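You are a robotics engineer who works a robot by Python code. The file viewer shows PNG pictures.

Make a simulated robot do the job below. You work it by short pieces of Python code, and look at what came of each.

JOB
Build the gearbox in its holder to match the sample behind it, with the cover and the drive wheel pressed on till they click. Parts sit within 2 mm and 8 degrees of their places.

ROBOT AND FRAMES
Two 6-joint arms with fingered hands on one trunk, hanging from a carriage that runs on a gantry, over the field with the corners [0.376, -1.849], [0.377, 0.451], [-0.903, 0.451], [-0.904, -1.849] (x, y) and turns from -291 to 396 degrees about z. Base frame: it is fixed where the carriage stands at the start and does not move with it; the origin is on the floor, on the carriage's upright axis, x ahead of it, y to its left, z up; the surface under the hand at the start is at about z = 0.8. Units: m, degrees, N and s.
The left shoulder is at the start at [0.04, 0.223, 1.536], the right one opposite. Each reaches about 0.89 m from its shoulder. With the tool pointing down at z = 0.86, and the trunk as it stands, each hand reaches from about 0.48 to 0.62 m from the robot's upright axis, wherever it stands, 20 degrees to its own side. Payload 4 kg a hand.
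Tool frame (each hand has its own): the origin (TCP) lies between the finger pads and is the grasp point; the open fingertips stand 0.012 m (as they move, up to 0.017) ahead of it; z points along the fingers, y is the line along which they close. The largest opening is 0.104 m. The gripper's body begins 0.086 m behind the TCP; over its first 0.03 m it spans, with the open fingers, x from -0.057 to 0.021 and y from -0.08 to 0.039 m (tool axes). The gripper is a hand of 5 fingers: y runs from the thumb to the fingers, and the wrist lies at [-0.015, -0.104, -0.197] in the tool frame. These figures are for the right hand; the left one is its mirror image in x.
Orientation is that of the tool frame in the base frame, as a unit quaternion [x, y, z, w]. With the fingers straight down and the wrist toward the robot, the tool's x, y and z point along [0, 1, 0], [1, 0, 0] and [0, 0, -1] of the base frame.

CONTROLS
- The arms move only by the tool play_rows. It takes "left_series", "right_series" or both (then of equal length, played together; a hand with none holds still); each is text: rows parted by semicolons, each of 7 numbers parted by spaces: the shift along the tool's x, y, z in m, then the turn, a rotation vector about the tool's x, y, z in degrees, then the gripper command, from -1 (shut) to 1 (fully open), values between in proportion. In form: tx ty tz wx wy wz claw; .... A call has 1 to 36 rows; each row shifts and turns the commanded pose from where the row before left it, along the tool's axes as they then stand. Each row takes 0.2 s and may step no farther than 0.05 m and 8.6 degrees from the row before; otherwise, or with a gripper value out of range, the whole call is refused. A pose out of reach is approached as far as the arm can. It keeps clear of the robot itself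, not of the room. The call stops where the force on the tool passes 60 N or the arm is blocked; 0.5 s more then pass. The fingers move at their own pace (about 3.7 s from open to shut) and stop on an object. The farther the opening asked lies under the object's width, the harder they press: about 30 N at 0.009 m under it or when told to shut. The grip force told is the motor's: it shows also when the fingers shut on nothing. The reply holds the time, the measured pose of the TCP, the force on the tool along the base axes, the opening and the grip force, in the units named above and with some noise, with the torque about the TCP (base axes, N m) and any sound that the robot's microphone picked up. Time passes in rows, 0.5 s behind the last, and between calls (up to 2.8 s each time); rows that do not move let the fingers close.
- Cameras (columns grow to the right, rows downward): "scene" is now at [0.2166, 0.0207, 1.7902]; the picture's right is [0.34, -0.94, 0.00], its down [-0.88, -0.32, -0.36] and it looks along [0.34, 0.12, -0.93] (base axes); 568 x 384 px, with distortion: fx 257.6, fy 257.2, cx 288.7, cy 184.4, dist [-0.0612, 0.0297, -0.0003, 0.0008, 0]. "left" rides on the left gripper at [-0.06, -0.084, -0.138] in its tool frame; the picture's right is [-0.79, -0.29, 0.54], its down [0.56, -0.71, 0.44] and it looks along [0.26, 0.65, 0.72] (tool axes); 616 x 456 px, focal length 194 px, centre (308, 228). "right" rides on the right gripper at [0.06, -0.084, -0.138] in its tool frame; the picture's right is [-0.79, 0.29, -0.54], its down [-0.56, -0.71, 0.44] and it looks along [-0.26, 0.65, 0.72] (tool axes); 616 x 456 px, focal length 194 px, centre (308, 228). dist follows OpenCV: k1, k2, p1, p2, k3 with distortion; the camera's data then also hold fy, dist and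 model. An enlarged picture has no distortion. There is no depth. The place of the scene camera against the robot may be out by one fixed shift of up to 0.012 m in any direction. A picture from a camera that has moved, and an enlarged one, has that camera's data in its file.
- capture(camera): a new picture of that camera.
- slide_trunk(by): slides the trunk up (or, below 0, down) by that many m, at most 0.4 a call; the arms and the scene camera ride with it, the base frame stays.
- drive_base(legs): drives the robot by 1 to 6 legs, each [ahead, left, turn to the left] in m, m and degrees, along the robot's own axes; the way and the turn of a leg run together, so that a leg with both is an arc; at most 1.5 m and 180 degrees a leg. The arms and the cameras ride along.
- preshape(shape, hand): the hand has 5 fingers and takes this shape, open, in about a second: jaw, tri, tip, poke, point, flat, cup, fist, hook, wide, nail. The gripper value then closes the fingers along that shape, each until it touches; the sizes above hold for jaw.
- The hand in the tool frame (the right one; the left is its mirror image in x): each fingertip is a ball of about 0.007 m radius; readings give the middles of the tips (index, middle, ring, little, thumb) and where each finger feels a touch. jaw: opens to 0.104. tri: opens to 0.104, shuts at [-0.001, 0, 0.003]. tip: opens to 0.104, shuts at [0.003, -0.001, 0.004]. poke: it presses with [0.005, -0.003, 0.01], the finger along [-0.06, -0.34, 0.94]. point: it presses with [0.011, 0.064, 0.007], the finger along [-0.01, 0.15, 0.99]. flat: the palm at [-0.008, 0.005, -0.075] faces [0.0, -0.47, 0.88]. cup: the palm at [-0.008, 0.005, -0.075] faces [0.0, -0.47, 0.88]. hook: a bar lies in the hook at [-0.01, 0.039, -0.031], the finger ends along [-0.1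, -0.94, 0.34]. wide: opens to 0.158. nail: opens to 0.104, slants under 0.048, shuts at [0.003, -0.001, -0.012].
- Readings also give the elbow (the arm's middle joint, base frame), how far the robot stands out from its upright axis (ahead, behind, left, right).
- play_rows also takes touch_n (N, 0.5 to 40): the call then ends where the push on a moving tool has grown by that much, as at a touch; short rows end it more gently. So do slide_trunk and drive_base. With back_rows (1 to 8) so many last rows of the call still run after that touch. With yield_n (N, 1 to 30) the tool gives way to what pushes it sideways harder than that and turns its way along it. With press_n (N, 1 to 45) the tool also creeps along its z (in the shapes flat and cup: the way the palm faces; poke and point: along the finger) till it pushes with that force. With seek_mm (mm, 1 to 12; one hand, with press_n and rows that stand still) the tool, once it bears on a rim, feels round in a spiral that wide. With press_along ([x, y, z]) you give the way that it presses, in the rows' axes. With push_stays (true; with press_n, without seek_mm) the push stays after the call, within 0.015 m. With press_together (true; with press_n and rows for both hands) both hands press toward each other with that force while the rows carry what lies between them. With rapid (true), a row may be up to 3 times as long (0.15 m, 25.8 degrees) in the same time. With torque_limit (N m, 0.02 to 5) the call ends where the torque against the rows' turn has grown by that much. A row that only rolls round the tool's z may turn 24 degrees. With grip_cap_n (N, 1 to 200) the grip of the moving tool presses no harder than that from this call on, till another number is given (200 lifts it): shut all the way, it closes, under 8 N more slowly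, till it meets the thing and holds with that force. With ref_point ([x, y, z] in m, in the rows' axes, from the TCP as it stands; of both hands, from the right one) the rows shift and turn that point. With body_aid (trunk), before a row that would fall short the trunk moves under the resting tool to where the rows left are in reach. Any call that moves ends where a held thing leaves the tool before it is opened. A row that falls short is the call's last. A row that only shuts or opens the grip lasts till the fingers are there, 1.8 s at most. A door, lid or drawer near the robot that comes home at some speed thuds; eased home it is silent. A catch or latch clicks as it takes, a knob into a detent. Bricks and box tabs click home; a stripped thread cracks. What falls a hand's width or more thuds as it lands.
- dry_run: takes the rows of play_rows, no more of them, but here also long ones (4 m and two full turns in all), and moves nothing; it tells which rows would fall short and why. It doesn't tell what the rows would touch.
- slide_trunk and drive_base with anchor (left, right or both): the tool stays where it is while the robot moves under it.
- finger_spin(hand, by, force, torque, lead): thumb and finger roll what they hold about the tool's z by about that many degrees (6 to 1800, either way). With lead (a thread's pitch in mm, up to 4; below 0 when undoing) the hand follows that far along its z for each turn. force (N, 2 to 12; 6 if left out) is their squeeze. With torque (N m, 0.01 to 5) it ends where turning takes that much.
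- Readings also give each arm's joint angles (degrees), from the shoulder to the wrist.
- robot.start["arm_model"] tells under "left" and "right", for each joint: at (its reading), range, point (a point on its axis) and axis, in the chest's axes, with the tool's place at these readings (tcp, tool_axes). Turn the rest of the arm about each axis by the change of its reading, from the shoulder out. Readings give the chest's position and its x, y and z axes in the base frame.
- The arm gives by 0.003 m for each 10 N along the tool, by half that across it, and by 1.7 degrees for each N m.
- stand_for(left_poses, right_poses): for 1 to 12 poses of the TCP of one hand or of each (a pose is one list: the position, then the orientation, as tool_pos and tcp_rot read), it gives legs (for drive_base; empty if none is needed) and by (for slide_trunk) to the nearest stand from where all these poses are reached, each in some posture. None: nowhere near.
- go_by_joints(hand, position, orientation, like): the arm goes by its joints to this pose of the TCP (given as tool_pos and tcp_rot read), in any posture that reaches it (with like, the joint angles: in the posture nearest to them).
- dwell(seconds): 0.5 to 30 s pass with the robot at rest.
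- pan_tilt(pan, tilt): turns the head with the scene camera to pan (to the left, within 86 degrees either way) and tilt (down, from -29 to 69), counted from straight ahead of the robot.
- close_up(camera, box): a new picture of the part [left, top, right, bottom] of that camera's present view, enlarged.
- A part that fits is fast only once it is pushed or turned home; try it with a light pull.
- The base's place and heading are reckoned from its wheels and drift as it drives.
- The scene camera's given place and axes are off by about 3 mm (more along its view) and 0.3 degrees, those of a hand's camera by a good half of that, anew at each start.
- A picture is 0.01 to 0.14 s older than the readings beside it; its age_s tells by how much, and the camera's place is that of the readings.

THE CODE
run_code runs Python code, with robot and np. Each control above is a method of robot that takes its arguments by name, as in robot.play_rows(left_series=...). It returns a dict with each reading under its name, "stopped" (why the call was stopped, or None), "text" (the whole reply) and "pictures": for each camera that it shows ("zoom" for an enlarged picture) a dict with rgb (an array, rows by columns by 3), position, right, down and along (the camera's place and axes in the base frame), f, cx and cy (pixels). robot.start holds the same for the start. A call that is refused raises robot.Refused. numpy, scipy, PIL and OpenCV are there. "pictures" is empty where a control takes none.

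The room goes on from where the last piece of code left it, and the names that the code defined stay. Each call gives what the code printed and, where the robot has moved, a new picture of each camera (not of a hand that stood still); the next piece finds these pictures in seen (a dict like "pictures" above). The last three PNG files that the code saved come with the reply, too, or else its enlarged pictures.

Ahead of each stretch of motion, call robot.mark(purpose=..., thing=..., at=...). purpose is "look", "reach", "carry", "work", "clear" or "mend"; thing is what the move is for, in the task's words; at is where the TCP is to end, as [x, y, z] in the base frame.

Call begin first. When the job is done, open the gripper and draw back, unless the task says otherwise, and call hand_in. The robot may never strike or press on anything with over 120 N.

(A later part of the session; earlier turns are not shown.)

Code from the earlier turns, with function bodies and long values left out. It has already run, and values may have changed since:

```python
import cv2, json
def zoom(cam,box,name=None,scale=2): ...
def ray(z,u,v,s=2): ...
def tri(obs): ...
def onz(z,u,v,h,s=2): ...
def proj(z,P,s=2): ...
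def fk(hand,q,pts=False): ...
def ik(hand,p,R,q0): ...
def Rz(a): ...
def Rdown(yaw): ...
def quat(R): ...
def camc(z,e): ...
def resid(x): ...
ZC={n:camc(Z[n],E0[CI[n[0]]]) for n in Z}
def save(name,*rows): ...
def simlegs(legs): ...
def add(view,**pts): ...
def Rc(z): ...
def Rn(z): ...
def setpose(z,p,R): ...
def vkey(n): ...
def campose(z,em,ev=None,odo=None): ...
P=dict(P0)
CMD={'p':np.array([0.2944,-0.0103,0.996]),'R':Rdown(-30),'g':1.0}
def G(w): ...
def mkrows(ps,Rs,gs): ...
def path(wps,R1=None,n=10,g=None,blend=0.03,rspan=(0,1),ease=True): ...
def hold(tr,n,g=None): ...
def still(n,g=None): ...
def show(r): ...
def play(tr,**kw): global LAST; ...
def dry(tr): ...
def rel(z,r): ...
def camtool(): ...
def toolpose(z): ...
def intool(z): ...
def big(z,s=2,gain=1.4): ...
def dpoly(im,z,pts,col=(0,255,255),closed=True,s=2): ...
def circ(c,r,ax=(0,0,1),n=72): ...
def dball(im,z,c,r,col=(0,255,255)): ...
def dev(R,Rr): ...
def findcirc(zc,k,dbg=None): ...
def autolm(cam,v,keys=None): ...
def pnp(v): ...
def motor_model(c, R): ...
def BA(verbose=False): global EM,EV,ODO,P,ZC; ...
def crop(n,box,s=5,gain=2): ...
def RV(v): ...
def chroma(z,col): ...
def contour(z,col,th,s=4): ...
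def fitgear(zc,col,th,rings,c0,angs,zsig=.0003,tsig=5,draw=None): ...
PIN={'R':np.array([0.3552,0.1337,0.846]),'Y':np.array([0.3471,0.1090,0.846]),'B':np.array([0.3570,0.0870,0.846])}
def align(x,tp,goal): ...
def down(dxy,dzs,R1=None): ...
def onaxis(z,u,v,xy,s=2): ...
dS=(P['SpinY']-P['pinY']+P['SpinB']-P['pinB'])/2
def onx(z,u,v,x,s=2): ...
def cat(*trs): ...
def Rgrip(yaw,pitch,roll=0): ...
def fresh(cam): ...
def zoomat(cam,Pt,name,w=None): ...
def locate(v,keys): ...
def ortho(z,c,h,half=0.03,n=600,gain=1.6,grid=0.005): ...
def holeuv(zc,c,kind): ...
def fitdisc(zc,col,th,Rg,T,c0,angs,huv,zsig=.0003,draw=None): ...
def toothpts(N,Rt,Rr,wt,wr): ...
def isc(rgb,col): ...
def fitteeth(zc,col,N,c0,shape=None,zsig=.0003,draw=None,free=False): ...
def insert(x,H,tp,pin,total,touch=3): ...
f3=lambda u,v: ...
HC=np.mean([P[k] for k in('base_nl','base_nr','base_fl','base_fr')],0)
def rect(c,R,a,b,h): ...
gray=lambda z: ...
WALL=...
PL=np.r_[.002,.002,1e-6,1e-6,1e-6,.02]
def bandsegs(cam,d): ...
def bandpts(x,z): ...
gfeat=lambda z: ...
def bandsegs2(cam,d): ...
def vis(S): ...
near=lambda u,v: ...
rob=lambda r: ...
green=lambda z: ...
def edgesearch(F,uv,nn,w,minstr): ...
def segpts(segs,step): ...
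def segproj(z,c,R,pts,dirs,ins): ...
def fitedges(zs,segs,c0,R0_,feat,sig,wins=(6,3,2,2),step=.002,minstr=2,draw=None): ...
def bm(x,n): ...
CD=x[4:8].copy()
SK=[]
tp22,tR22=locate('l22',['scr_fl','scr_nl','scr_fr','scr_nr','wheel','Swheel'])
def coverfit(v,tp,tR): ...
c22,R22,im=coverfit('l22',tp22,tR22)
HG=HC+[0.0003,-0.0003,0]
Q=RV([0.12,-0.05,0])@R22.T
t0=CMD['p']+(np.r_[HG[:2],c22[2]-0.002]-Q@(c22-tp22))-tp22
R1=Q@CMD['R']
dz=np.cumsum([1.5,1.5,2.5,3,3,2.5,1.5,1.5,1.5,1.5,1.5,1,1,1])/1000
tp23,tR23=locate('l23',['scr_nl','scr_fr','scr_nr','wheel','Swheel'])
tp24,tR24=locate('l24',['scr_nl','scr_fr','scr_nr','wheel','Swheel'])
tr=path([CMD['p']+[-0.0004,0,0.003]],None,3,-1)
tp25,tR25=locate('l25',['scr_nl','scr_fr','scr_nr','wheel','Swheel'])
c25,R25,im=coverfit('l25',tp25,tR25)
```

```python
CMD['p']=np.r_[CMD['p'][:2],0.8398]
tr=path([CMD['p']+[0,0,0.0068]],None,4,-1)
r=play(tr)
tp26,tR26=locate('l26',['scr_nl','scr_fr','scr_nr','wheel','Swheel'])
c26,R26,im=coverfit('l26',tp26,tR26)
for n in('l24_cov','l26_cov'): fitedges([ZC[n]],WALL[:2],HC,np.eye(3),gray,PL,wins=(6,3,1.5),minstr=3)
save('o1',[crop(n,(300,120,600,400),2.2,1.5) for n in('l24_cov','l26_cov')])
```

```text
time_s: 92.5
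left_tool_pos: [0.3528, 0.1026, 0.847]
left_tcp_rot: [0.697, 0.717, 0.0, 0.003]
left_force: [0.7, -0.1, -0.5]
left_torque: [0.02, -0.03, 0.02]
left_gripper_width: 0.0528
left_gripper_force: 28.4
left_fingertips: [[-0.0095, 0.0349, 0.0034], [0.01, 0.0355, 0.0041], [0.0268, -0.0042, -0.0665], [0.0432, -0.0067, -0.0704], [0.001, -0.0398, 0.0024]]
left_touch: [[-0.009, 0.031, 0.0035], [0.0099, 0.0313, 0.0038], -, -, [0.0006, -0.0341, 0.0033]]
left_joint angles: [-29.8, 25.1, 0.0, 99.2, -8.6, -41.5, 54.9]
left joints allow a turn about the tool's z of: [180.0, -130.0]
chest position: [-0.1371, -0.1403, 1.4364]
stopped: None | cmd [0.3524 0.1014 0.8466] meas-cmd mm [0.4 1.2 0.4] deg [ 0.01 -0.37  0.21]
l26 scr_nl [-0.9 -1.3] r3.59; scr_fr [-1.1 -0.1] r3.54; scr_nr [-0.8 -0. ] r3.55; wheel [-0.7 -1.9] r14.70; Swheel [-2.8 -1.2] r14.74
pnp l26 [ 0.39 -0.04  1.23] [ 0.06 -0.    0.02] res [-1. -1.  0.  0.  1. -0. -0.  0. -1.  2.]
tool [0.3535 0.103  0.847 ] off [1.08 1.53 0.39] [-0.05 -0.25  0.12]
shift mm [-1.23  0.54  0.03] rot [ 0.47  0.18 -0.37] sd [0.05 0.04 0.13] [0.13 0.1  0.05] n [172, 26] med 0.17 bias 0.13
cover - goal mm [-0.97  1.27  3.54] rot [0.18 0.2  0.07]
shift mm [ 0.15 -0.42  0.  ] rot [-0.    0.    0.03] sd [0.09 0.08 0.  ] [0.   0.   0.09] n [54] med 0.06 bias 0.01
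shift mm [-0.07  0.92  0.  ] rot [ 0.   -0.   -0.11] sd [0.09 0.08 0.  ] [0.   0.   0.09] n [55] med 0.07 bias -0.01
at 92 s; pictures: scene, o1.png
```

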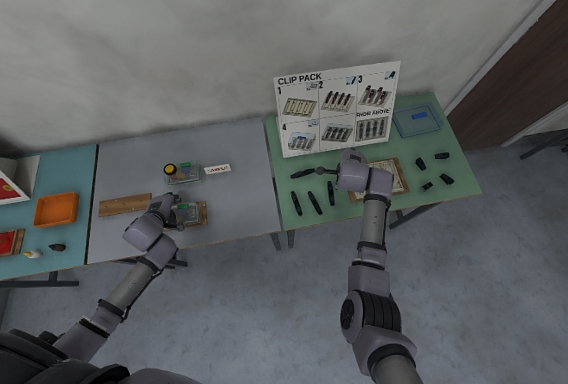

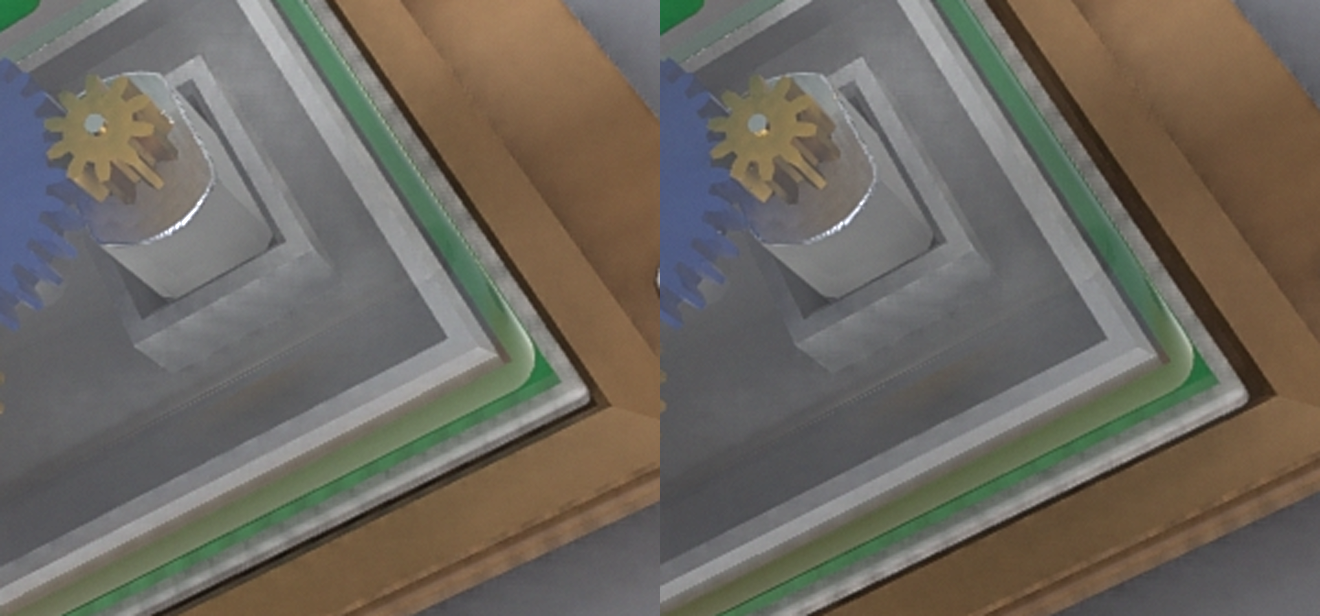

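```python
tgt=CMD['p']+[0.0006,-0.0010,-0.0030]
robot.mark(purpose='work',thing='cover',at=list(map(float,tgt)))
r=play(path([CMD['p']+[0.0006,-0.0010,-0.0008],tgt],None,3,-1,blend=.001))
tp27,tR27=locate('l27',['scr_nl','scr_fr','scr_nr','wheel','Swheel'])
c27,R27,im=coverfit('l27',tp27,tR27)
save('o1',[ortho(ZC['l27_wheel'],P['wheel'],P['wheel'][2],0.03,480,gain=3),ortho(ZC['s_wheel'],P['wheel'],P['wheel'][2],0.03,480,gain=3)]);print(P['wheel'])
assert abs(c27[2]-HG[2]-0.0013)<0.0007
p0=CMD['p'].copy()
robot.mark(purpose='clear',thing='cover',at=list(map(float,p0)))
r=play(still(2,G(0.078)))
OFF=np.array([0.0008,0.0002,0.0002])
tgt=np.r_[P['wheel'][:2]+[0,-0.0005],0.836]-OFF
robot.mark(purpose='reach',thing='drive wheel',at=list(map(float,tgt-[0,0,0.023])))
tr=path([np.r_[p0[:2],0.895],np.r_[tgt[:2],0.895],tgt],Rgrip(14,0.7,0),13,[G(0.078)]*5+[G(0.06)]*8,blend=0.025,rspan=(.15,.85))
dry(tr);r=play(tr)
zoom('left',[262,215,402,319],'l28_hand',scale=1)
tp28,tR28=locate('l28',['scr_fl','scr_nl','scr_fr','scr_nr','gs1','gs2','wheel','Swheel'])
```

```text
time_s: 93.2
left_tool_pos: [0.353, 0.1011, 0.8435]
left_tcp_rot: [0.698, 0.717, 0.0, 0.003]
left_force: [-0.8, 0.7, 1.9]
left_torque: [-0.02, -0.03, 0.05]
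left_gripper_width: 0.0528
left_gripper_force: 27.9
left_fingertips: [[-0.0095, 0.0349, 0.0034], [0.01, 0.0355, 0.0041], [0.0268, -0.0042, -0.0665], [0.0432, -0.0067, -0.0704], [0.001, -0.0398, 0.0024]]
left_touch: [[-0.0097, 0.0311, 0.0042], [0.0105, 0.032, 0.0045], -, -, [0.0011, -0.0337, 0.0029]]
left_joint angles: [-29.5, 24.6, 0.0, 98.7, -8.9, -41.1, 54.7]
left joints allow a turn about the tool's z of: [180.0, -140.0]
chest position: [-0.137, -0.1401, 1.4365]
stopped: None | cmd [0.353  0.1004 0.8436] meas-cmd mm [ 0.   0.7 -0.1] deg [ 0.01 -0.37  0.13]
l27 scr_nl [ 0.2 -0.9] r3.58; scr_fr [ 0.2 -0.9] r3.57; scr_nr [ 0.2 -0.9] r3.58; wheel [ 0.4 -0.7] r14.84; Swheel [ 0.2 -1. ] r14.71
pnp l27 [-0.25  0.77 -0.11] [ 0.02 -0.02  0.03] res [-1. -1.  0.  0.  0.  0.  1.  0. -1.  0.]
tool [0.3536 0.1019 0.8448] off [0.62 1.45 1.17] [ 0.01 -0.36  0.11]
shift mm [-1.13  0.41  0.07] rot [ 0.01  0.01 -0.41] sd [0.05 0.04 0.14] [0.15 0.11 0.06] n [171, 26] med 0.19 bias 0.19
cover - goal mm [-0.66  0.09  1.36] rot [-0.23 -0.07  0.01]
[0.3155 0.2429 0.8117]
time_s: 94.7
left_tool_pos: [0.3525, 0.1015, 0.8434]
left_tcp_rot: [0.698, 0.717, -0.001, 0.002]
left_force: [0.3, 0.0, -0.6]
left_mean force: [0.1, -0.04, 0.68]
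left_torque: [-0.01, 0.02, -0.01]
left_gripper_width: 0.0785
left_gripper_force: 0.0
left_fingertips: [[-0.01, 0.0459, 0.0037], [0.0106, 0.0455, 0.0041], [0.0258, -0.0065, -0.0555], [0.0415, -0.01, -0.0623], [0.0009, -0.0485, 0.0035]]
left_joint angles: [-29.4, 24.6, 0.0, 98.5, -8.8, -41.1, 54.6]
left joints allow a turn about the tool's z of: [180.0, -140.0]
chest position: [-0.137, -0.1403, 1.4365]
stopped: None | cmd [0.353  0.1004 0.8436] meas-cmd mm [-0.5  1.1 -0.2] deg [ 0.01 -0.2   0.13]
every row is in reach
left fingertips at the last pose, as now bent (base frame): [[0.362, 0.244, 0.832], [0.357, 0.263, 0.832], [0.301, 0.266, 0.891], [0.294, 0.281, 0.897], [0.268, 0.231, 0.832]]
time_s: 97.7
left_tool_pos: [0.3146, 0.2425, 0.8368]
left_tcp_rot: [0.617, 0.787, 0.005, 0.006]
left_force: [-1.1, 0.4, 0.2]
left_torque: [-0.01, -0.02, -0.03]
left_gripper_width: 0.0595
left_gripper_force: 0.0
left_fingertips: [[-0.0095, 0.0365, 0.0036], [0.0098, 0.0372, 0.0038], [0.0257, -0.0069, -0.0548], [0.0433, -0.0103, -0.0611], [-0.0006, -0.0377, 0.0034]]
left_joint angles: [-45.4, 39.8, 0.0, 90.0, -20.7, -29.0, 94.3]
left joints allow a turn about the tool's z of: [20.0, -130.0]
chest position: [-0.1374, -0.1408, 1.4365]
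stopped: None | cmd [0.3147 0.2422 0.8358] meas-cmd mm [-0.1  0.3  1. ] deg [-0.14 -0.22 -0.19]
l28 scr_fl [-1.4 -0.6] r3.55; scr_nl [-1.3 -0.7] r3.55; scr_fr [-1.1 -0.1] r3.53; wheel [-1.2 -0.8] r14.80; Swheel [-2.5 -0. ] r14.61
pnp l28 [0.73 0.58 0.38] [ 0.04 -0.07 -0.07] res [ 0.  0. -1. -1.  0. -0.  0.  1.  0. -0.]
tool [0.316  0.2429 0.8356] off [ 1.31  0.72 -0.18] [-0.18 -0.2  -0.26]
at 98 s; pictures: scene, left, o1.png, l28_hand.png
```

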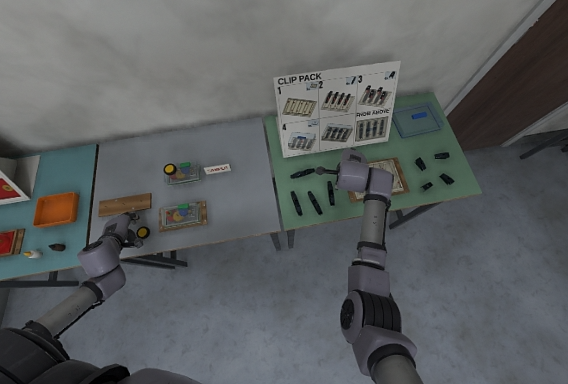

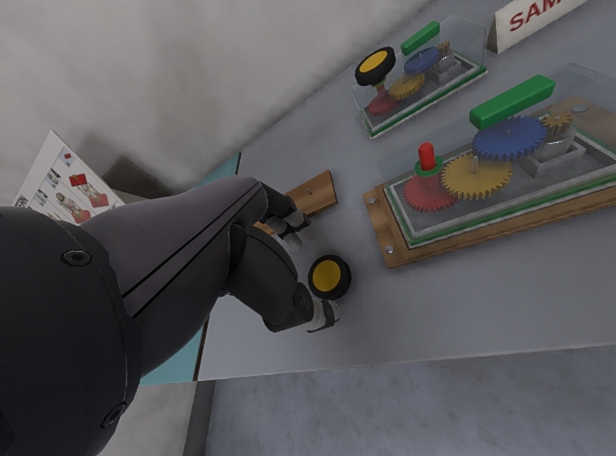

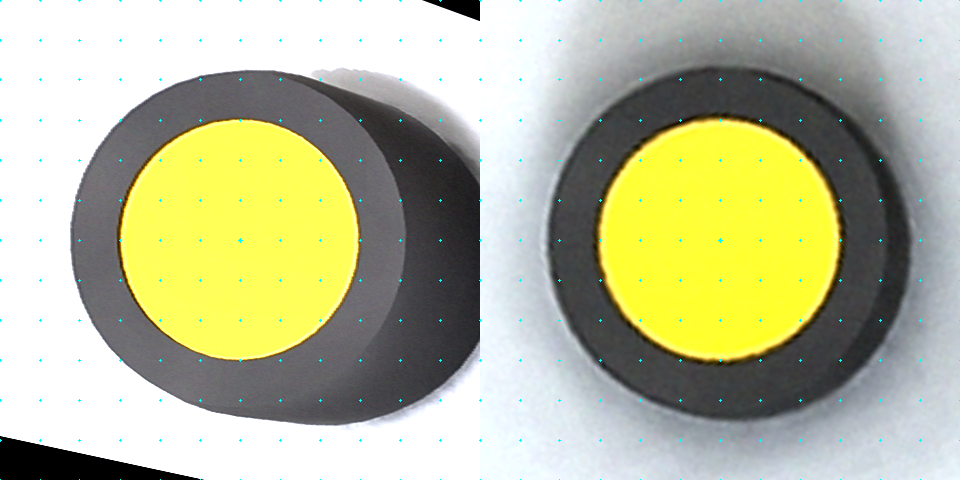

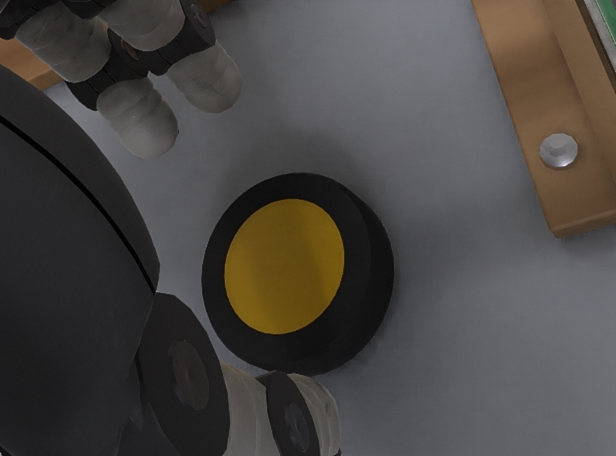

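```python
locate('s28',['scr_fl','scr_nl','scr_fr','scr_nr','gs1','gs2','Swheel'])
ST=np.r_[PIN['R'][:2]+[-0.0003,-0.0005],0.8665]
a=zoomat('left',ST,'l28_shaft');b=zoomat('scene',ST,'s28_shaft',60)
save('o1',[ortho(z,ST,0.8665,0.008,400,gain=1.3,grid=.002) for z in(a,b)])
R1=CMD['R']
tgt=np.r_[P['wheel'][:2],0.8083]-R1@np.array([0.0002,-0.0003,0.0035])-(tp28-CMD['p'])
robot.mark(purpose='reach',thing='drive wheel',at=list(map(float,tgt)))
r=play(hold(path([tgt],R1,5,G(0.052)),4,-1),grip_cap_n=20)
zoom('left',[250,210,390,314],'l29_hand',scale=1)
tp29,tR29=locate('l29',['scr_fl','scr_nl','scr_fr','Swheel'])
```

```text
s28 scr_fl [-0.4  0.5] r3.57; scr_fr [-0.5  0.5] r3.46; scr_nr [-0.3  0.5] r3.53; gs1 [-0.5  0.6] r3.54; gs2 [-0.4  0.5] r3.51; Swheel [-0.2  0.6] r14.90
pnp s28 [ 0.04 -0.06 -0.02] [-0.02 -0.01 -0.03] res [-0. -0. -0. -1.  0.  0.  0. -0. -0.  0.  0.  1.]
time_s: 100.6
left_tool_pos: [0.3167, 0.2406, 0.8122]
left_tcp_rot: [0.617, 0.787, 0.005, 0.005]
left_force: [0.2, 0.5, -0.3]
left_mean force: [-0.11, -0.04, 0.12]
left_torque: [0.01, 0.0, -0.03]
left_gripper_width: 0.0336
left_gripper_force: 20.1
left_fingertips: [[-0.0078, 0.0238, 0.0036], [0.0099, 0.0232, 0.0042], [0.0263, -0.0069, -0.063], [0.0416, -0.0088, -0.0684], [0.0007, -0.0266, 0.0025]]
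left_touch: [[-0.0052, 0.0202, 0.0041], [0.0076, 0.0197, 0.0047], -, -, [0.0021, -0.0219, 0.0029]]
left_joint angles: [-41.3, 35.9, 0.0, 84.5, -22.2, -26.1, 91.5]
left joints allow a turn about the tool's z of: [270.0, -140.0]
chest position: [-0.1373, -0.1407, 1.4365]
stopped: None | cmd [0.3145 0.242  0.812 ] meas-cmd mm [ 2.2 -1.4  0.2] deg [-0.07 -0.12 -0.19]
l29 scr_fl [-1.1  0.1] r3.54; scr_nl [-0.9  0. ] r3.55; Swheel [-2.8  0.6] r14.76
pnp l29 [0.43 0.01 0.39] [-0.01 -0.07 -0.05] res [ 1.  0. -1. -0. -0. -0.]
tool [0.3164 0.2426 0.8126] off [1.83 0.6  0.65] [-0.13 -0.16 -0.28]
at 101 s; pictures: scene, left, o1.png, l29_hand.png
```

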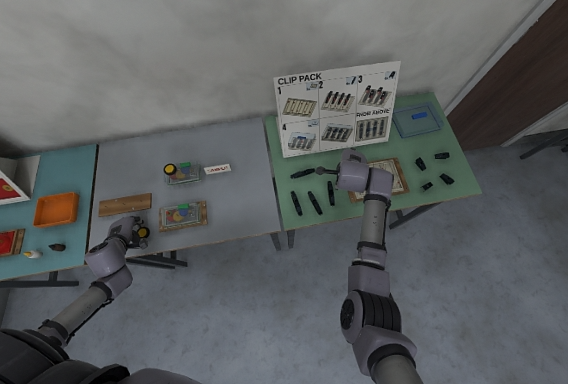

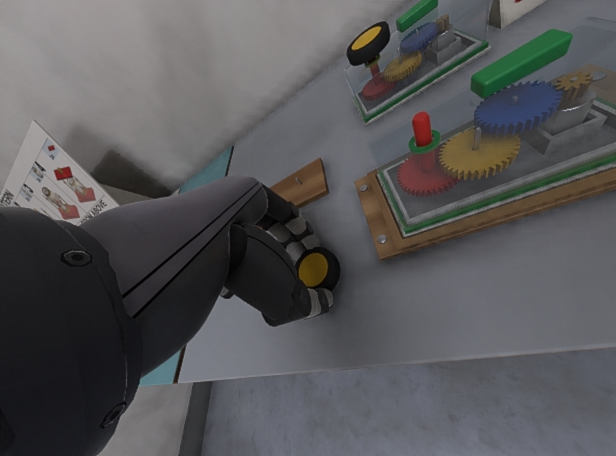

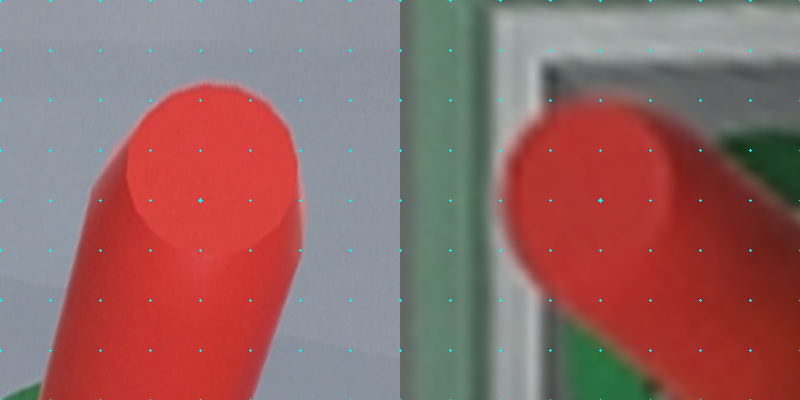

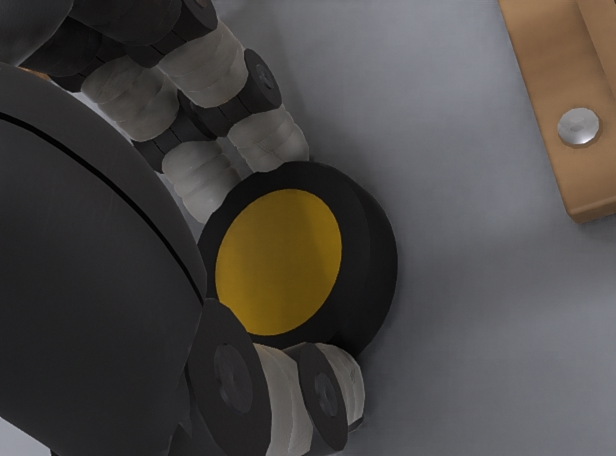

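```python
ob=[(z,*proj(z,ST+[(200-v)*4e-5,(200-u)*4e-5,0])) for z,u,v in((ZC['l28_shaft'],213,168),(ZC['s28_shaft'],191,184))]
SHAFT,e=tri(ob);print('shaft tip',SHAFT,e)
yel=lambda z:(lambda a:a[...,0]+a[...,1]-a[...,2])(z['rgb'].astype('f4'))
cc=circ([0,0,0],.01483,n=72);HUB=[(cc[i],cc[(i+1)%72],-cc[i]/.0148) for i in range(72)]
SW=np.r_[.002,.002,.0005,.05,.05,1e-5]
fitedges([ZC['l28_hand']],HUB,P['wheel'],np.eye(3),yel,SW,wins=(6,3,1.5),minstr=8)
w29,W29=fitedges([ZC['l29_hand']],HUB,P['wheel'],np.eye(3),yel,SW,wins=(8,3,1.5),minstr=8)
wh_t,wh_R=tR29.T@(w29-tp29),tR29.T@W29;print(wh_t)
R1=Rz(-8)@W29.T@CMD['R'];OFF=np.array([0.0009,0.0003,0.0005])
p0=CMD['p'].copy();tgt=SHAFT+[0,0,0.0116+0.0035]-R1@wh_t-OFF
robot.mark(purpose='carry',thing='drive wheel',at=list(map(float,tgt-[0,0,0.011])))
tr=path([np.r_[p0[:2],0.90],np.r_[tgt[:2],0.902],tgt],R1,13,-1,blend=0.04,rspan=(0.1,0.85))
print(np.round((np.array(tr[0][-8:])-tgt)*1000,0).tolist());dry(tr)
r=play(tr)
zoom('left',[250,210,390,314],'l30_hand',scale=1)
tp30,tR30=locate('l30',['scr_fl','scr_nl','scr_fr','scr_nr','Swheel'])
w30,W30=fitedges([ZC['l30_hand']],HUB,tp30+tR30@wh_t,tR30@wh_R,yel,SW,wins=(8,3,1.5),minstr=8)
print('bottom - tip mm',(w30-0.0116*W30[:,2]-SHAFT)*1000,'lean',np.degrees(W30[:2,2]))
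```

```text
shaft tip [0.3551 0.133  0.8676] [0.0, 0.0]
shift mm [-0.1  -0.15  0.37] rot [-0.58  0.28 -0.  ] sd [0.18 0.2  0.42] [0.28 0.27 0.  ] n [144] med 0.08 bias -0.32
shift mm [-0.65  0.54  0.41] rot [-0.57  0.07  0.  ] sd [0.19 0.22 0.39] [0.24 0.26 0.  ] n [132] med 0.08 bias -0.27
[ 0.0011 -0.0012  0.0005]
[[-35.0, 93.0, 13.0], [-27.0, 73.0, 18.0], [-20.0, 54.0, 18.0], [-13.0, 35.0, 19.0], [-7.0, 18.0, 18.0], [-2.0, 5.0, 15.0], [0.0, 0.0, 6.0], [0.0, 0.0, 0.0]]
every row is in reach
left fingertips at the last pose, as now bent (base frame): [[0.38, 0.126, 0.879], [0.378, 0.144, 0.879], [0.345, 0.156, 0.946], [0.341, 0.172, 0.951], [0.328, 0.13, 0.879]]
time_s: 103.7
left_tool_pos: [0.356, 0.1317, 0.882]
left_tcp_rot: [0.671, 0.742, 0.01, 0.003]
left_force: [0.2, -0.2, -0.5]
left_torque: [-0.01, 0.0, 0.0]
left_gripper_width: 0.033
left_gripper_force: 20.4
left_fingertips: [[-0.0078, 0.0238, 0.0036], [0.0099, 0.0232, 0.0042], [0.0273, -0.0042, -0.0666], [0.0433, -0.0071, -0.0697], [-0.0014, -0.0269, 0.0032]]
left_touch: [[-0.0062, 0.0193, 0.0042], [0.0072, 0.0202, 0.0043], -, -, [-0.0002, -0.0226, 0.0033]]
left_joint angles: [-35.1, 32.8, 0.0, 105.2, -9.1, -45.7, 66.0]
left joints allow a turn about the tool's z of: [180.0, -110.0]
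chest position: [-0.1373, -0.1406, 1.4365]
stopped: None | cmd [0.3556 0.1317 0.8827] meas-cmd mm [ 0.4 -0.  -0.7] deg [-0.01 -0.17 -0.24]
l30 scr_nl [-0.9  0. ] r3.58; scr_fr [-0.6  0.2] r3.57; scr_nr [-0.6  0.1] r3.57; Swheel [-0.8  0.3] r14.84
pnp l30 [ 0.62 -0.07 -0.02] [ 0.01 -0.01 -0.08] res [-0. -0.  0.  0.  0. -0.  0.  0.]
tool [0.357  0.1319 0.8831] off [1.47 0.12 0.4 ] [-0.04 -0.18 -0.25]
shift mm [ 0.13 -1.03  0.27] rot [ 0.11  0.13 -0.  ] sd [0.22 0.19 0.39] [0.23 0.27 0.  ] n [129] med 0.1 bias -0.19
bottom - tip mm [ 0.6883 -1.1576  3.6592] lean [ 0.0823 -0.2213]
at 104 s; pictures: scene, left, l30_hand.png
```

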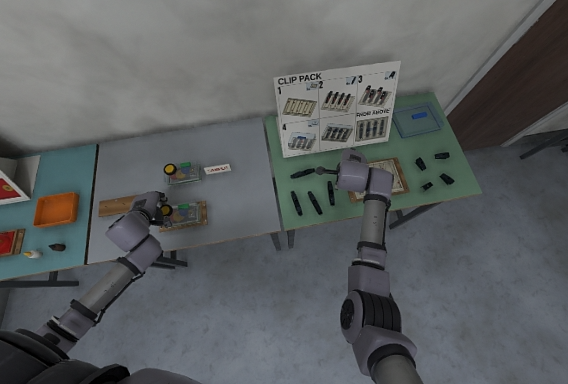

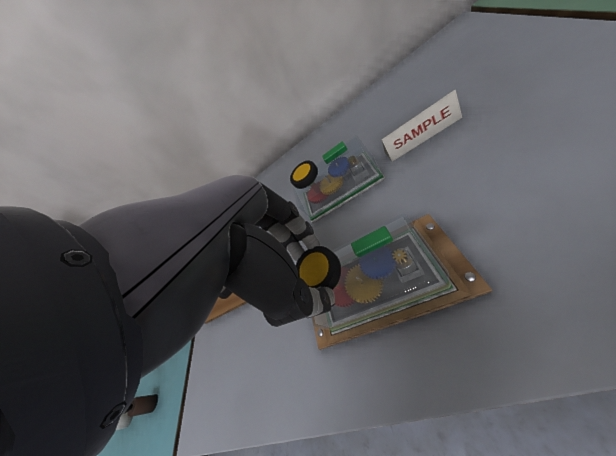

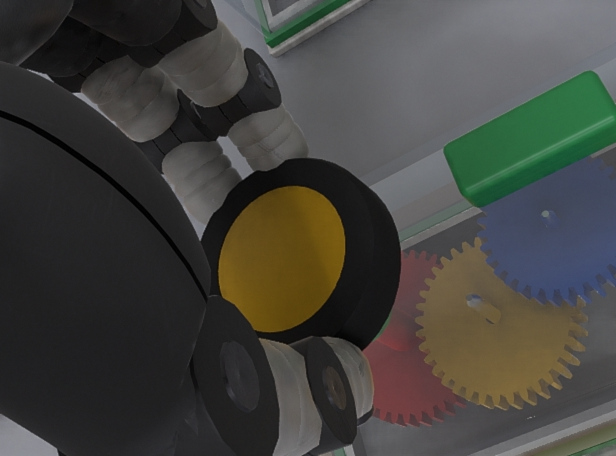

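```python
Q=RV([-0.4,0.1,0])@W30.T
bot=w30-0.0116*W30[:,2]
t0=CMD['p']+(SHAFT+[0,0,0.0018]-Q@(bot-tp30))-tp30;R1=Q@CMD['R']
dz=np.cumsum([1.2,1,1,1,1.5,1.5,1.5,1.3,1,1,1])/1000
tr=cat(path([t0],R1,2,-1),([t0+[0,0,-d] for d in dz],[R1]*len(dz),[-1]*len(dz)))
robot.mark(purpose='work',thing='drive wheel',at=list(map(float,tr[0][-1])))
r=play(tr,touch_n=6)
zoom('left',[250,210,390,314],'l31_hand',scale=1)
tp31,tR31=locate('l31',['scr_nl','scr_fr','scr_nr','Swheel'])
w31,W31=fitedges([ZC['l31_hand']],HUB,tp31+tR31@tR30.T@(w30-tp30),tR31@tR30.T@W30,yel,np.r_[.002,.002,.001,.05,.05,1e-5],wins=(8,3,1.5),minstr=8)
print('top',w31,'goal',P['Swheel']-dS,'lean',np.degrees(W31[:2,2]))
```

```text
time_s: 107.1
left_tool_pos: [0.3549, 0.1328, 0.8711]
left_tcp_rot: [0.615, 0.788, 0.005, 0.005]
left_force: [-0.3, -0.7, 1.8]
left_torque: [-0.02, 0.03, 0.01]
left_gripper_width: 0.0328
left_gripper_force: 19.8
left_fingertips: [[-0.0078, 0.0238, 0.0036], [0.0097, 0.0227, 0.0042], [0.0273, -0.0042, -0.0666], [0.0433, -0.0071, -0.0697], [-0.0004, -0.0268, 0.0029]]
left_touch: [[-0.0062, 0.0201, 0.0038], [0.0084, 0.0198, 0.004], -, -, [0.0016, -0.0221, 0.0031]]
left_joint angles: [-32.4, 29.0, 0.0, 102.9, -12.3, -49.7, 71.0]
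left joints allow a turn about the tool's z of: [190.0, -110.0]
chest position: [-0.1373, -0.1407, 1.4364]
heard: snap
stopped in row 13 (left hand): the force on the tool changed by as much as was asked; the commanded pose now lies on the row's line, as far along as the tool got
stopped: stopped in row 13 (left hand): the force on the tool changed by as much as was asked; the commanded pose now lies on the row's line, as far along as the tool got | cmd [0.3549 0.1332 0.8678] meas-cmd mm [ 0.  -0.4  3.3] deg [-0.03 -0.04  0.09]
l31 scr_nl [-0.6 -1.1] r3.58; scr_fr [-0.3 -1.1] r3.59; scr_nr [-0.4 -1.1] r3.57; Swheel [-0.2 -0.9] r14.85
pnp l31 [ 0.47  0.84 -0.18] [ 0.07  0.01 -0.03] res [-0. -1. -0.  0.  0. -0. -0.  1.]
tool [0.3567 0.133  0.8717] off [ 1.82 -0.21  3.87] [ 0.09 -0.07 -0.02]
shift mm [-0.55  0.23  0.39] rot [-0.19 -0.06 -0.  ] sd [0.25 0.29 0.52] [0.24 0.27 0.  ] n [129] med 0.09 bias -0.07
top [0.3549 0.133  0.8719] goal [0.355  0.1333 0.8707] lean [0.1602 0.4848]
at 107 s; pictures: scene, left, l31_hand.png
```

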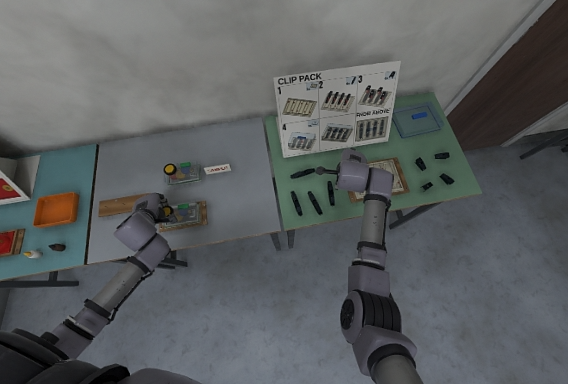

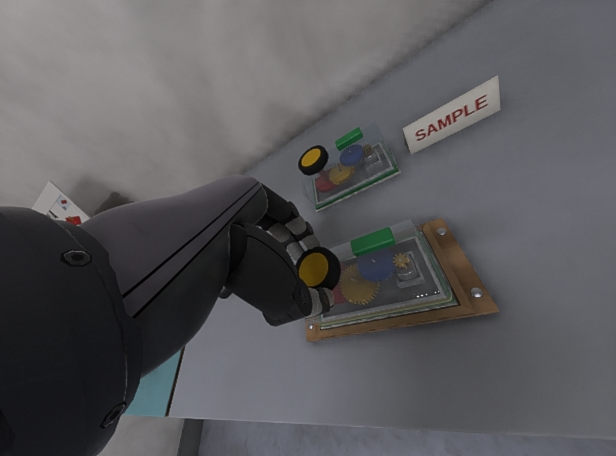

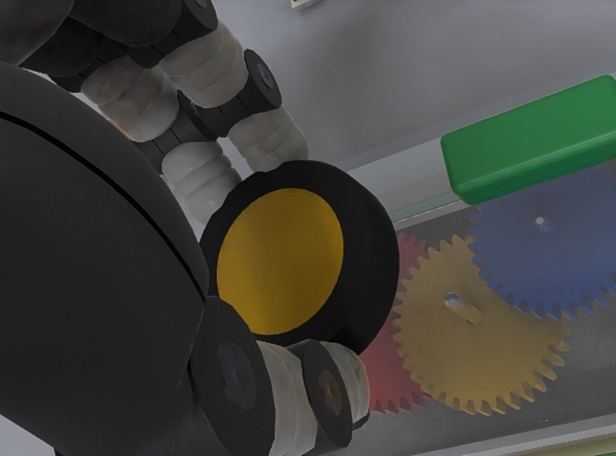

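```python
CMD['p']=np.r_[CMD['p'][:2],0.8705];pS=CMD['p'].copy()
robot.mark(purpose='work',thing='drive wheel',at=list(map(float,pS)))
r=play(hold(path([pS-[0,0,0.0052]],None,4,-1),1))
zoom('left',[250,210,390,314],'l32_hand',scale=.2);tp32,tR32=locate('l32',['scr_nl','scr_fr','scr_nr','Swheel'])
r=play(path([pS+[0,0,0.0022]],None,4,-1))
zoom('left',[250,210,390,314],'l33_hand',scale=.2);tp33,tR33=locate('l33',['scr_nl','scr_fr','scr_nr','Swheel'])
save('o1',[ortho(ZC[n],SHAFT+[-.006,-.012,0],0.8228,0.02,600,gain=1.8) for n in('l32_hand','l33_hand')])
```

```text
time_s: 108.1
left_tool_pos: [0.3562, 0.133, 0.8704]
left_tcp_rot: [0.616, 0.787, 0.006, 0.006]
left_force: [-2.0, 0.3, 12.0]
left_torque: [0.0, 0.11, 0.0]
left_gripper_width: 0.0329
left_gripper_force: 19.8
left_fingertips: [[-0.0078, 0.0238, 0.0036], [0.0097, 0.0227, 0.0042], [0.0273, -0.0042, -0.0666], [0.0433, -0.0071, -0.0697], [-0.0004, -0.0268, 0.0029]]
left_touch: [[-0.0066, 0.0202, 0.0042], [0.0077, 0.0201, 0.0029], -, -, [0.0005, -0.0214, 0.0031]]
left_joint angles: [-32.2, 28.7, 0.0, 102.5, -12.7, -49.3, 71.0]
left joints allow a turn about the tool's z of: [190.0, -110.0]
chest position: [-0.137, -0.1404, 1.4366]
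stopped: None | cmd [0.3549 0.1332 0.8653] meas-cmd mm [ 1.3 -0.2  5.1] deg [-0.01 -0.2  -0.07]
l32 scr_nl [ 0.3 -0.3] r3.58; scr_fr [ 0.5 -0.5] r3.58; scr_nr [ 0.4 -0.4] r3.58; Swheel [ 0.7 -0.3] r14.88
pnp l32 [-0.23  0.29 -0.19] [ 0.04  0.03 -0.  ] res [-0. -1. -0.  1.  0. -0. -0.  0.]
tool [0.3572 0.133  0.8706] off [ 2.35 -0.22  5.31] [-0.01 -0.19 -0.12]
time_s: 109.4
left_tool_pos: [0.3535, 0.1328, 0.8736]
left_tcp_rot: [0.616, 0.788, 0.006, 0.005]
left_force: [-0.1, -0.2, 0.4]
left_torque: [0.0, 0.0, -0.01]
left_gripper_width: 0.033
left_gripper_force: 19.9
left_fingertips: [[-0.0078, 0.0238, 0.0036], [0.0097, 0.0227, 0.0042], [0.0273, -0.0042, -0.0666], [0.0433, -0.0071, -0.0697], [-0.0004, -0.0268, 0.0029]]
left_touch: [[-0.0055, 0.0199, 0.0043], [0.0076, 0.0203, 0.0041], -, -, [0.0009, -0.022, 0.0035]]
left_joint angles: [-32.7, 29.3, 0.0, 103.3, -12.3, -49.9, 71.3]
left joints allow a turn about the tool's z of: [190.0, -110.0]
chest position: [-0.1373, -0.1407, 1.4364]
stopped: None | cmd [0.3549 0.1332 0.8727] meas-cmd mm [-1.4 -0.4  0.9] deg [ 0.06 -0.11  0.  ]
l33 scr_nl [-1.2 -0.7] r3.58; scr_fr [-1.1 -0.8] r3.57; scr_nr [-1.2 -0.8] r3.57; Swheel [-0.9 -0.8] r14.86
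pnp l33 [ 1.18  0.6  -0.18] [ 0.04 -0.    0.02] res [-0. -1. -0.  0.  0. -0. -0.  1.]
tool [0.3559 0.1336 0.8732] off [1.03 0.39 0.47] [ 0.03 -0.11 -0.03]
at 109 s; pictures: scene, l32_hand.png, l33_hand.png, o1.png
```

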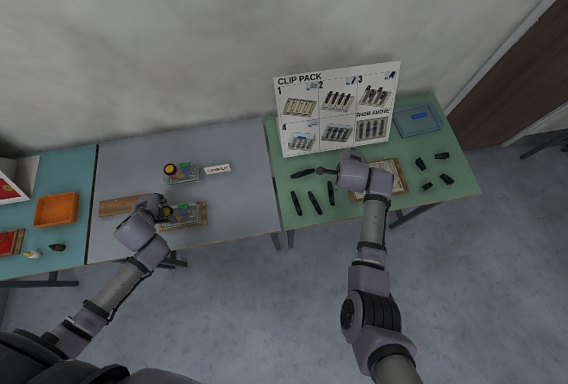

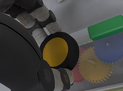

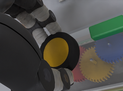

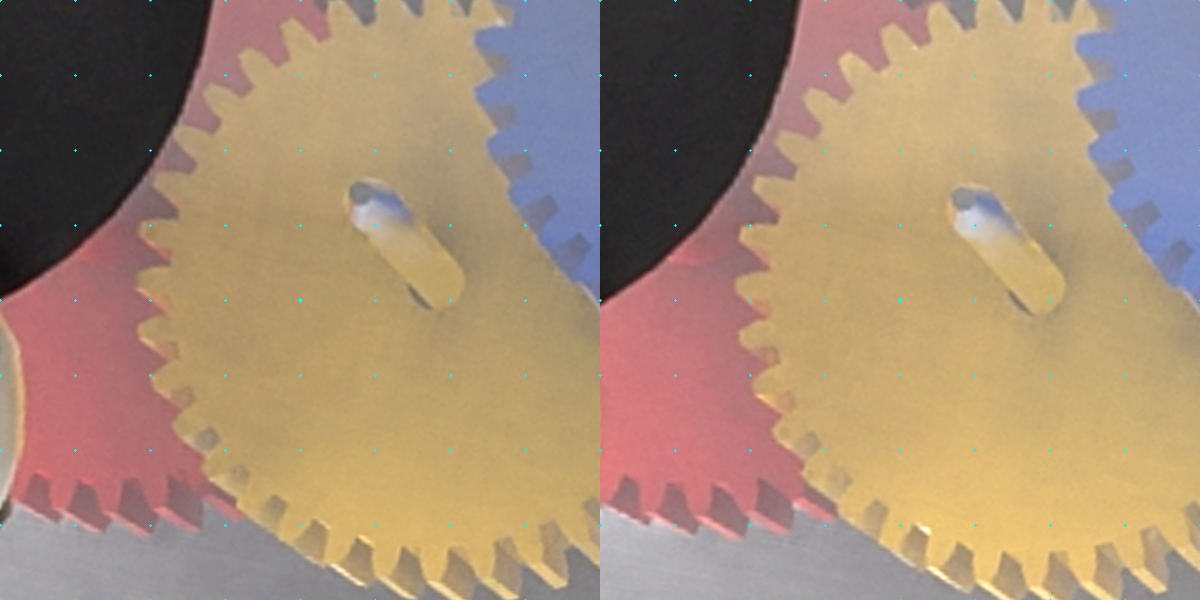

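```python
pD=pS+[0,0,-0.0005];end=np.array([0.285,0.20,0.98])
robot.mark(purpose='clear',thing='drive wheel',at=list(map(float,end)))
a=hold(path([pD],None,2,-1),1);a=hold(a,3,G(0.062))
keep=dict(CMD);CMD['p']=pD
b=path([pD+[0,0,0.06],end],Rgrip(8,0,0),11,1.0,blend=0.035,rspan=(.2,1));CMD.update(keep)
tr=cat(a,b);dry(tr);r=play(tr)
tp34,tR34=locate('l34',['scr_fl','scr_nl','scr_fr','scr_nr','gs1','gs2','Swheel'])
locate('s34',['scr_fl','scr_nl','scr_fr','scr_nr','gs1','gs2','Swheel'])
a=zoomat('left',HC+[0.06,0,0.03],'l34_all',230);b=zoomat('scene',HC+[0.08,0,0.03],'s34_all',120)
save('o1',[big(a,2,1.3)]);save('o2',[big(b,2,1.3)])
```

```text
left hand would fall short: row 14, 15, 16, 17 (row 14: joint 1 at its end (1 is at the shoulder); short by 0.02 m and 1.0 degrees; the last pose is in reach with the trunk moved by 0.1 m; with body_aid the robot looks for a place from which the rows are in reach)
left fingertips at the last pose, as now bent (base frame): [[0.31, 0.196, 0.976], [0.306, 0.213, 0.976], [0.277, 0.227, 1.046], [0.272, 0.242, 1.05], [0.258, 0.197, 0.977]]
time_s: 113.6
left_tool_pos: [0.3188, 0.168, 0.9555]
left_tcp_rot: [0.641, 0.767, 0.004, 0.005]
left_force: [-0.2, -0.4, -0.1]
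left_torque: [-0.02, 0.0, 0.01]
left_gripper_width: 0.0979
left_gripper_force: 0.1
left_fingertips: [[-0.0111, 0.058, 0.0024], [0.0104, 0.0589, 0.0042], [0.0261, -0.0064, -0.0558], [0.0422, -0.0089, -0.0622], [-0.0003, -0.0597, 0.0015]]
left_joint angles: [-66.8, 70.8, 0.0, 118.5, -18.3, -50.2, 120.8]
left hand out of reach, approached as far as the arm can: row 14 (row 14: joint 1 at its end (1 is at the shoulder); short by 0.02 m and 1.0 degrees)
left joints allow a turn about the tool's z of: [0.0, -80.0]
chest position: [-0.1373, -0.1406, 1.4365]
stopped: None | cmd [0.285 0.2   0.98 ] meas-cmd mm [ 33.8 -32.  -24.5] deg [-0.03 -0.73  2.23]
l34 scr_fl [0.1 0.6] r3.59; scr_nl [-0.1  0.3] r3.58; scr_fr [0.5 0.1] r3.59; scr_nr [0.2 0. ] r3.59; Swheel [0.9 0.9] r14.99
pnp l34 [ 0.35 -0.07 -0.8 ] [ 0.01  0.02 -0.1 ] res [ 1.  1. -1. -0. -0.  0. -0. -0.  1. -0.]
tool [0.3214 0.1688 0.955 ] off [ 36.43 -31.19 -25.05] [-0.   -0.74  2.28]
s34 scr_nl [-0.4  0.4] r3.53; scr_fr [-0.4  0.5] r3.51; scr_nr [-0.2  0.5] r3.55; gs2 [-0.4  0.5] r3.55; Swheel [-0.2  0.6] r14.90
pnp s34 [ 0.04 -0.07  0.  ] [-0.02 -0.01 -0.02] res [-0. -0.  0. -0.  0.  0. -0. -0.  0.  0.]
at 117 s; pictures: scene, left, o1.png, o2.png
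```

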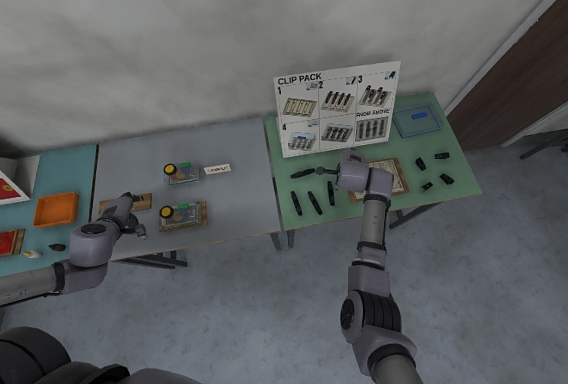

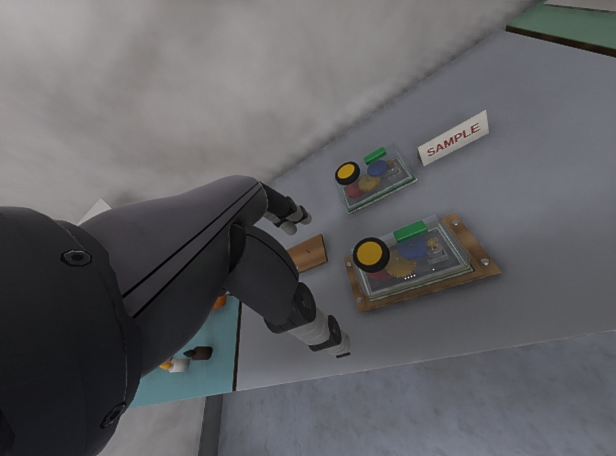

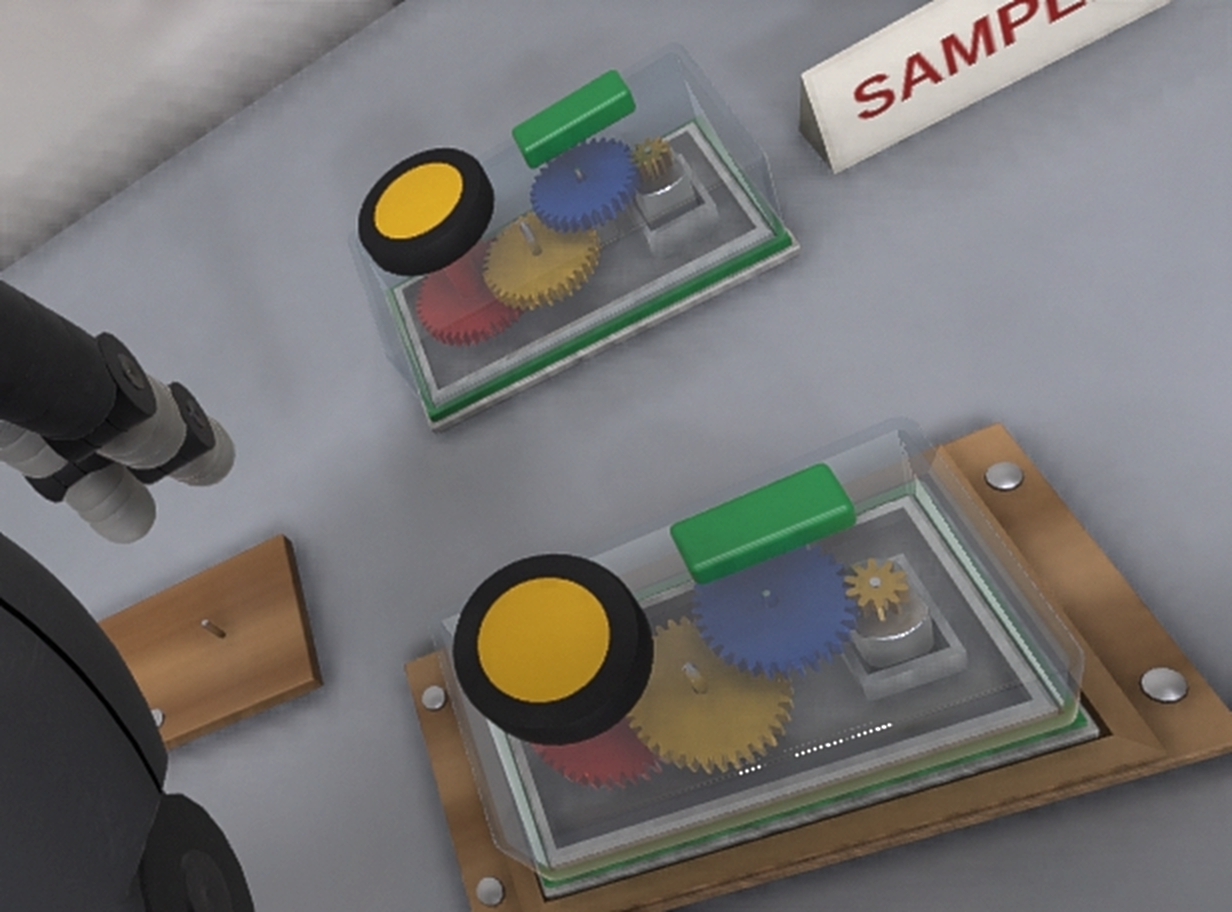

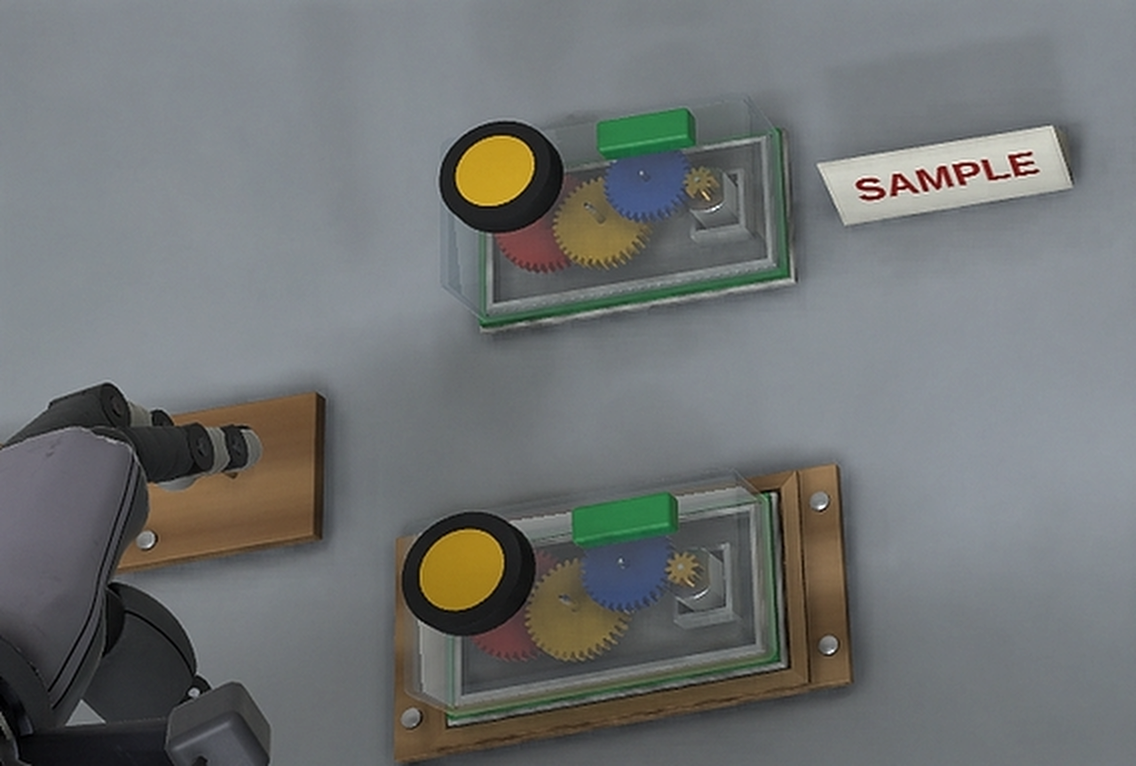

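```python
goal=P['Swheel']-dS
zs=[zoomat('left',goal,'l34_w'),zoomat('scene',goal,'s34_w',60)]
print('wheel');w,W=fitedges(zs,HUB,goal,np.eye(3),yel,np.r_[.003,.003,.003,.05,.05,1e-5],wins=(8,3,1.5),minstr=8)
zs=[zoomat('left',HC+[0,0,.02],'l34_c',150),zoomat('scene',HC+[0,0,.02],'s34_c',70)]
print('cover');fitedges(zs,SK[:1]+SK[2:3]+[s_ for s_ in bandsegs(np.array([-.1,0,.3]),CD) if s_[0][0]==-CD[0] and s_[1][0]==-CD[0]],HC+[0,0,.0011],np.eye(3),green,np.r_[.003,.0005,.003,.03,.005,.03],wins=(5,3,1.5))
zl=zoomat('left',PIN['Y']+[0,-.01,-.01],'l34_g',120)
items=[(P['Smotor']-dS,.01),(P['SgB']-dS,.022),(P['SgY']-dS,.022),(np.r_[PIN['R'][:2],0.8230],.024)]
save('o1',[ortho(zl,c,c[2],h,340,gain=1.5) for c,h in items],[ortho(zs[1],c,c[2],h,340,gain=1.5) for c,h in items])
```

```text
wheel
shift mm [0.31 0.66 0.05] rot [-0.37 -0.03 -0.  ] sd [0.06 0.04 0.14] [0.31 0.27 0.  ] n [144, 144] med 0.15 bias -0.41
cover
shift mm [ 0.42 -0.   -1.65] rot [-0.1  -0.12  0.16] sd [0.2  0.5  0.69] [1.12 0.26 0.3 ] n [82, 75] med 0.15 bias -0.04
at 120 s; pictures: o1.png
```

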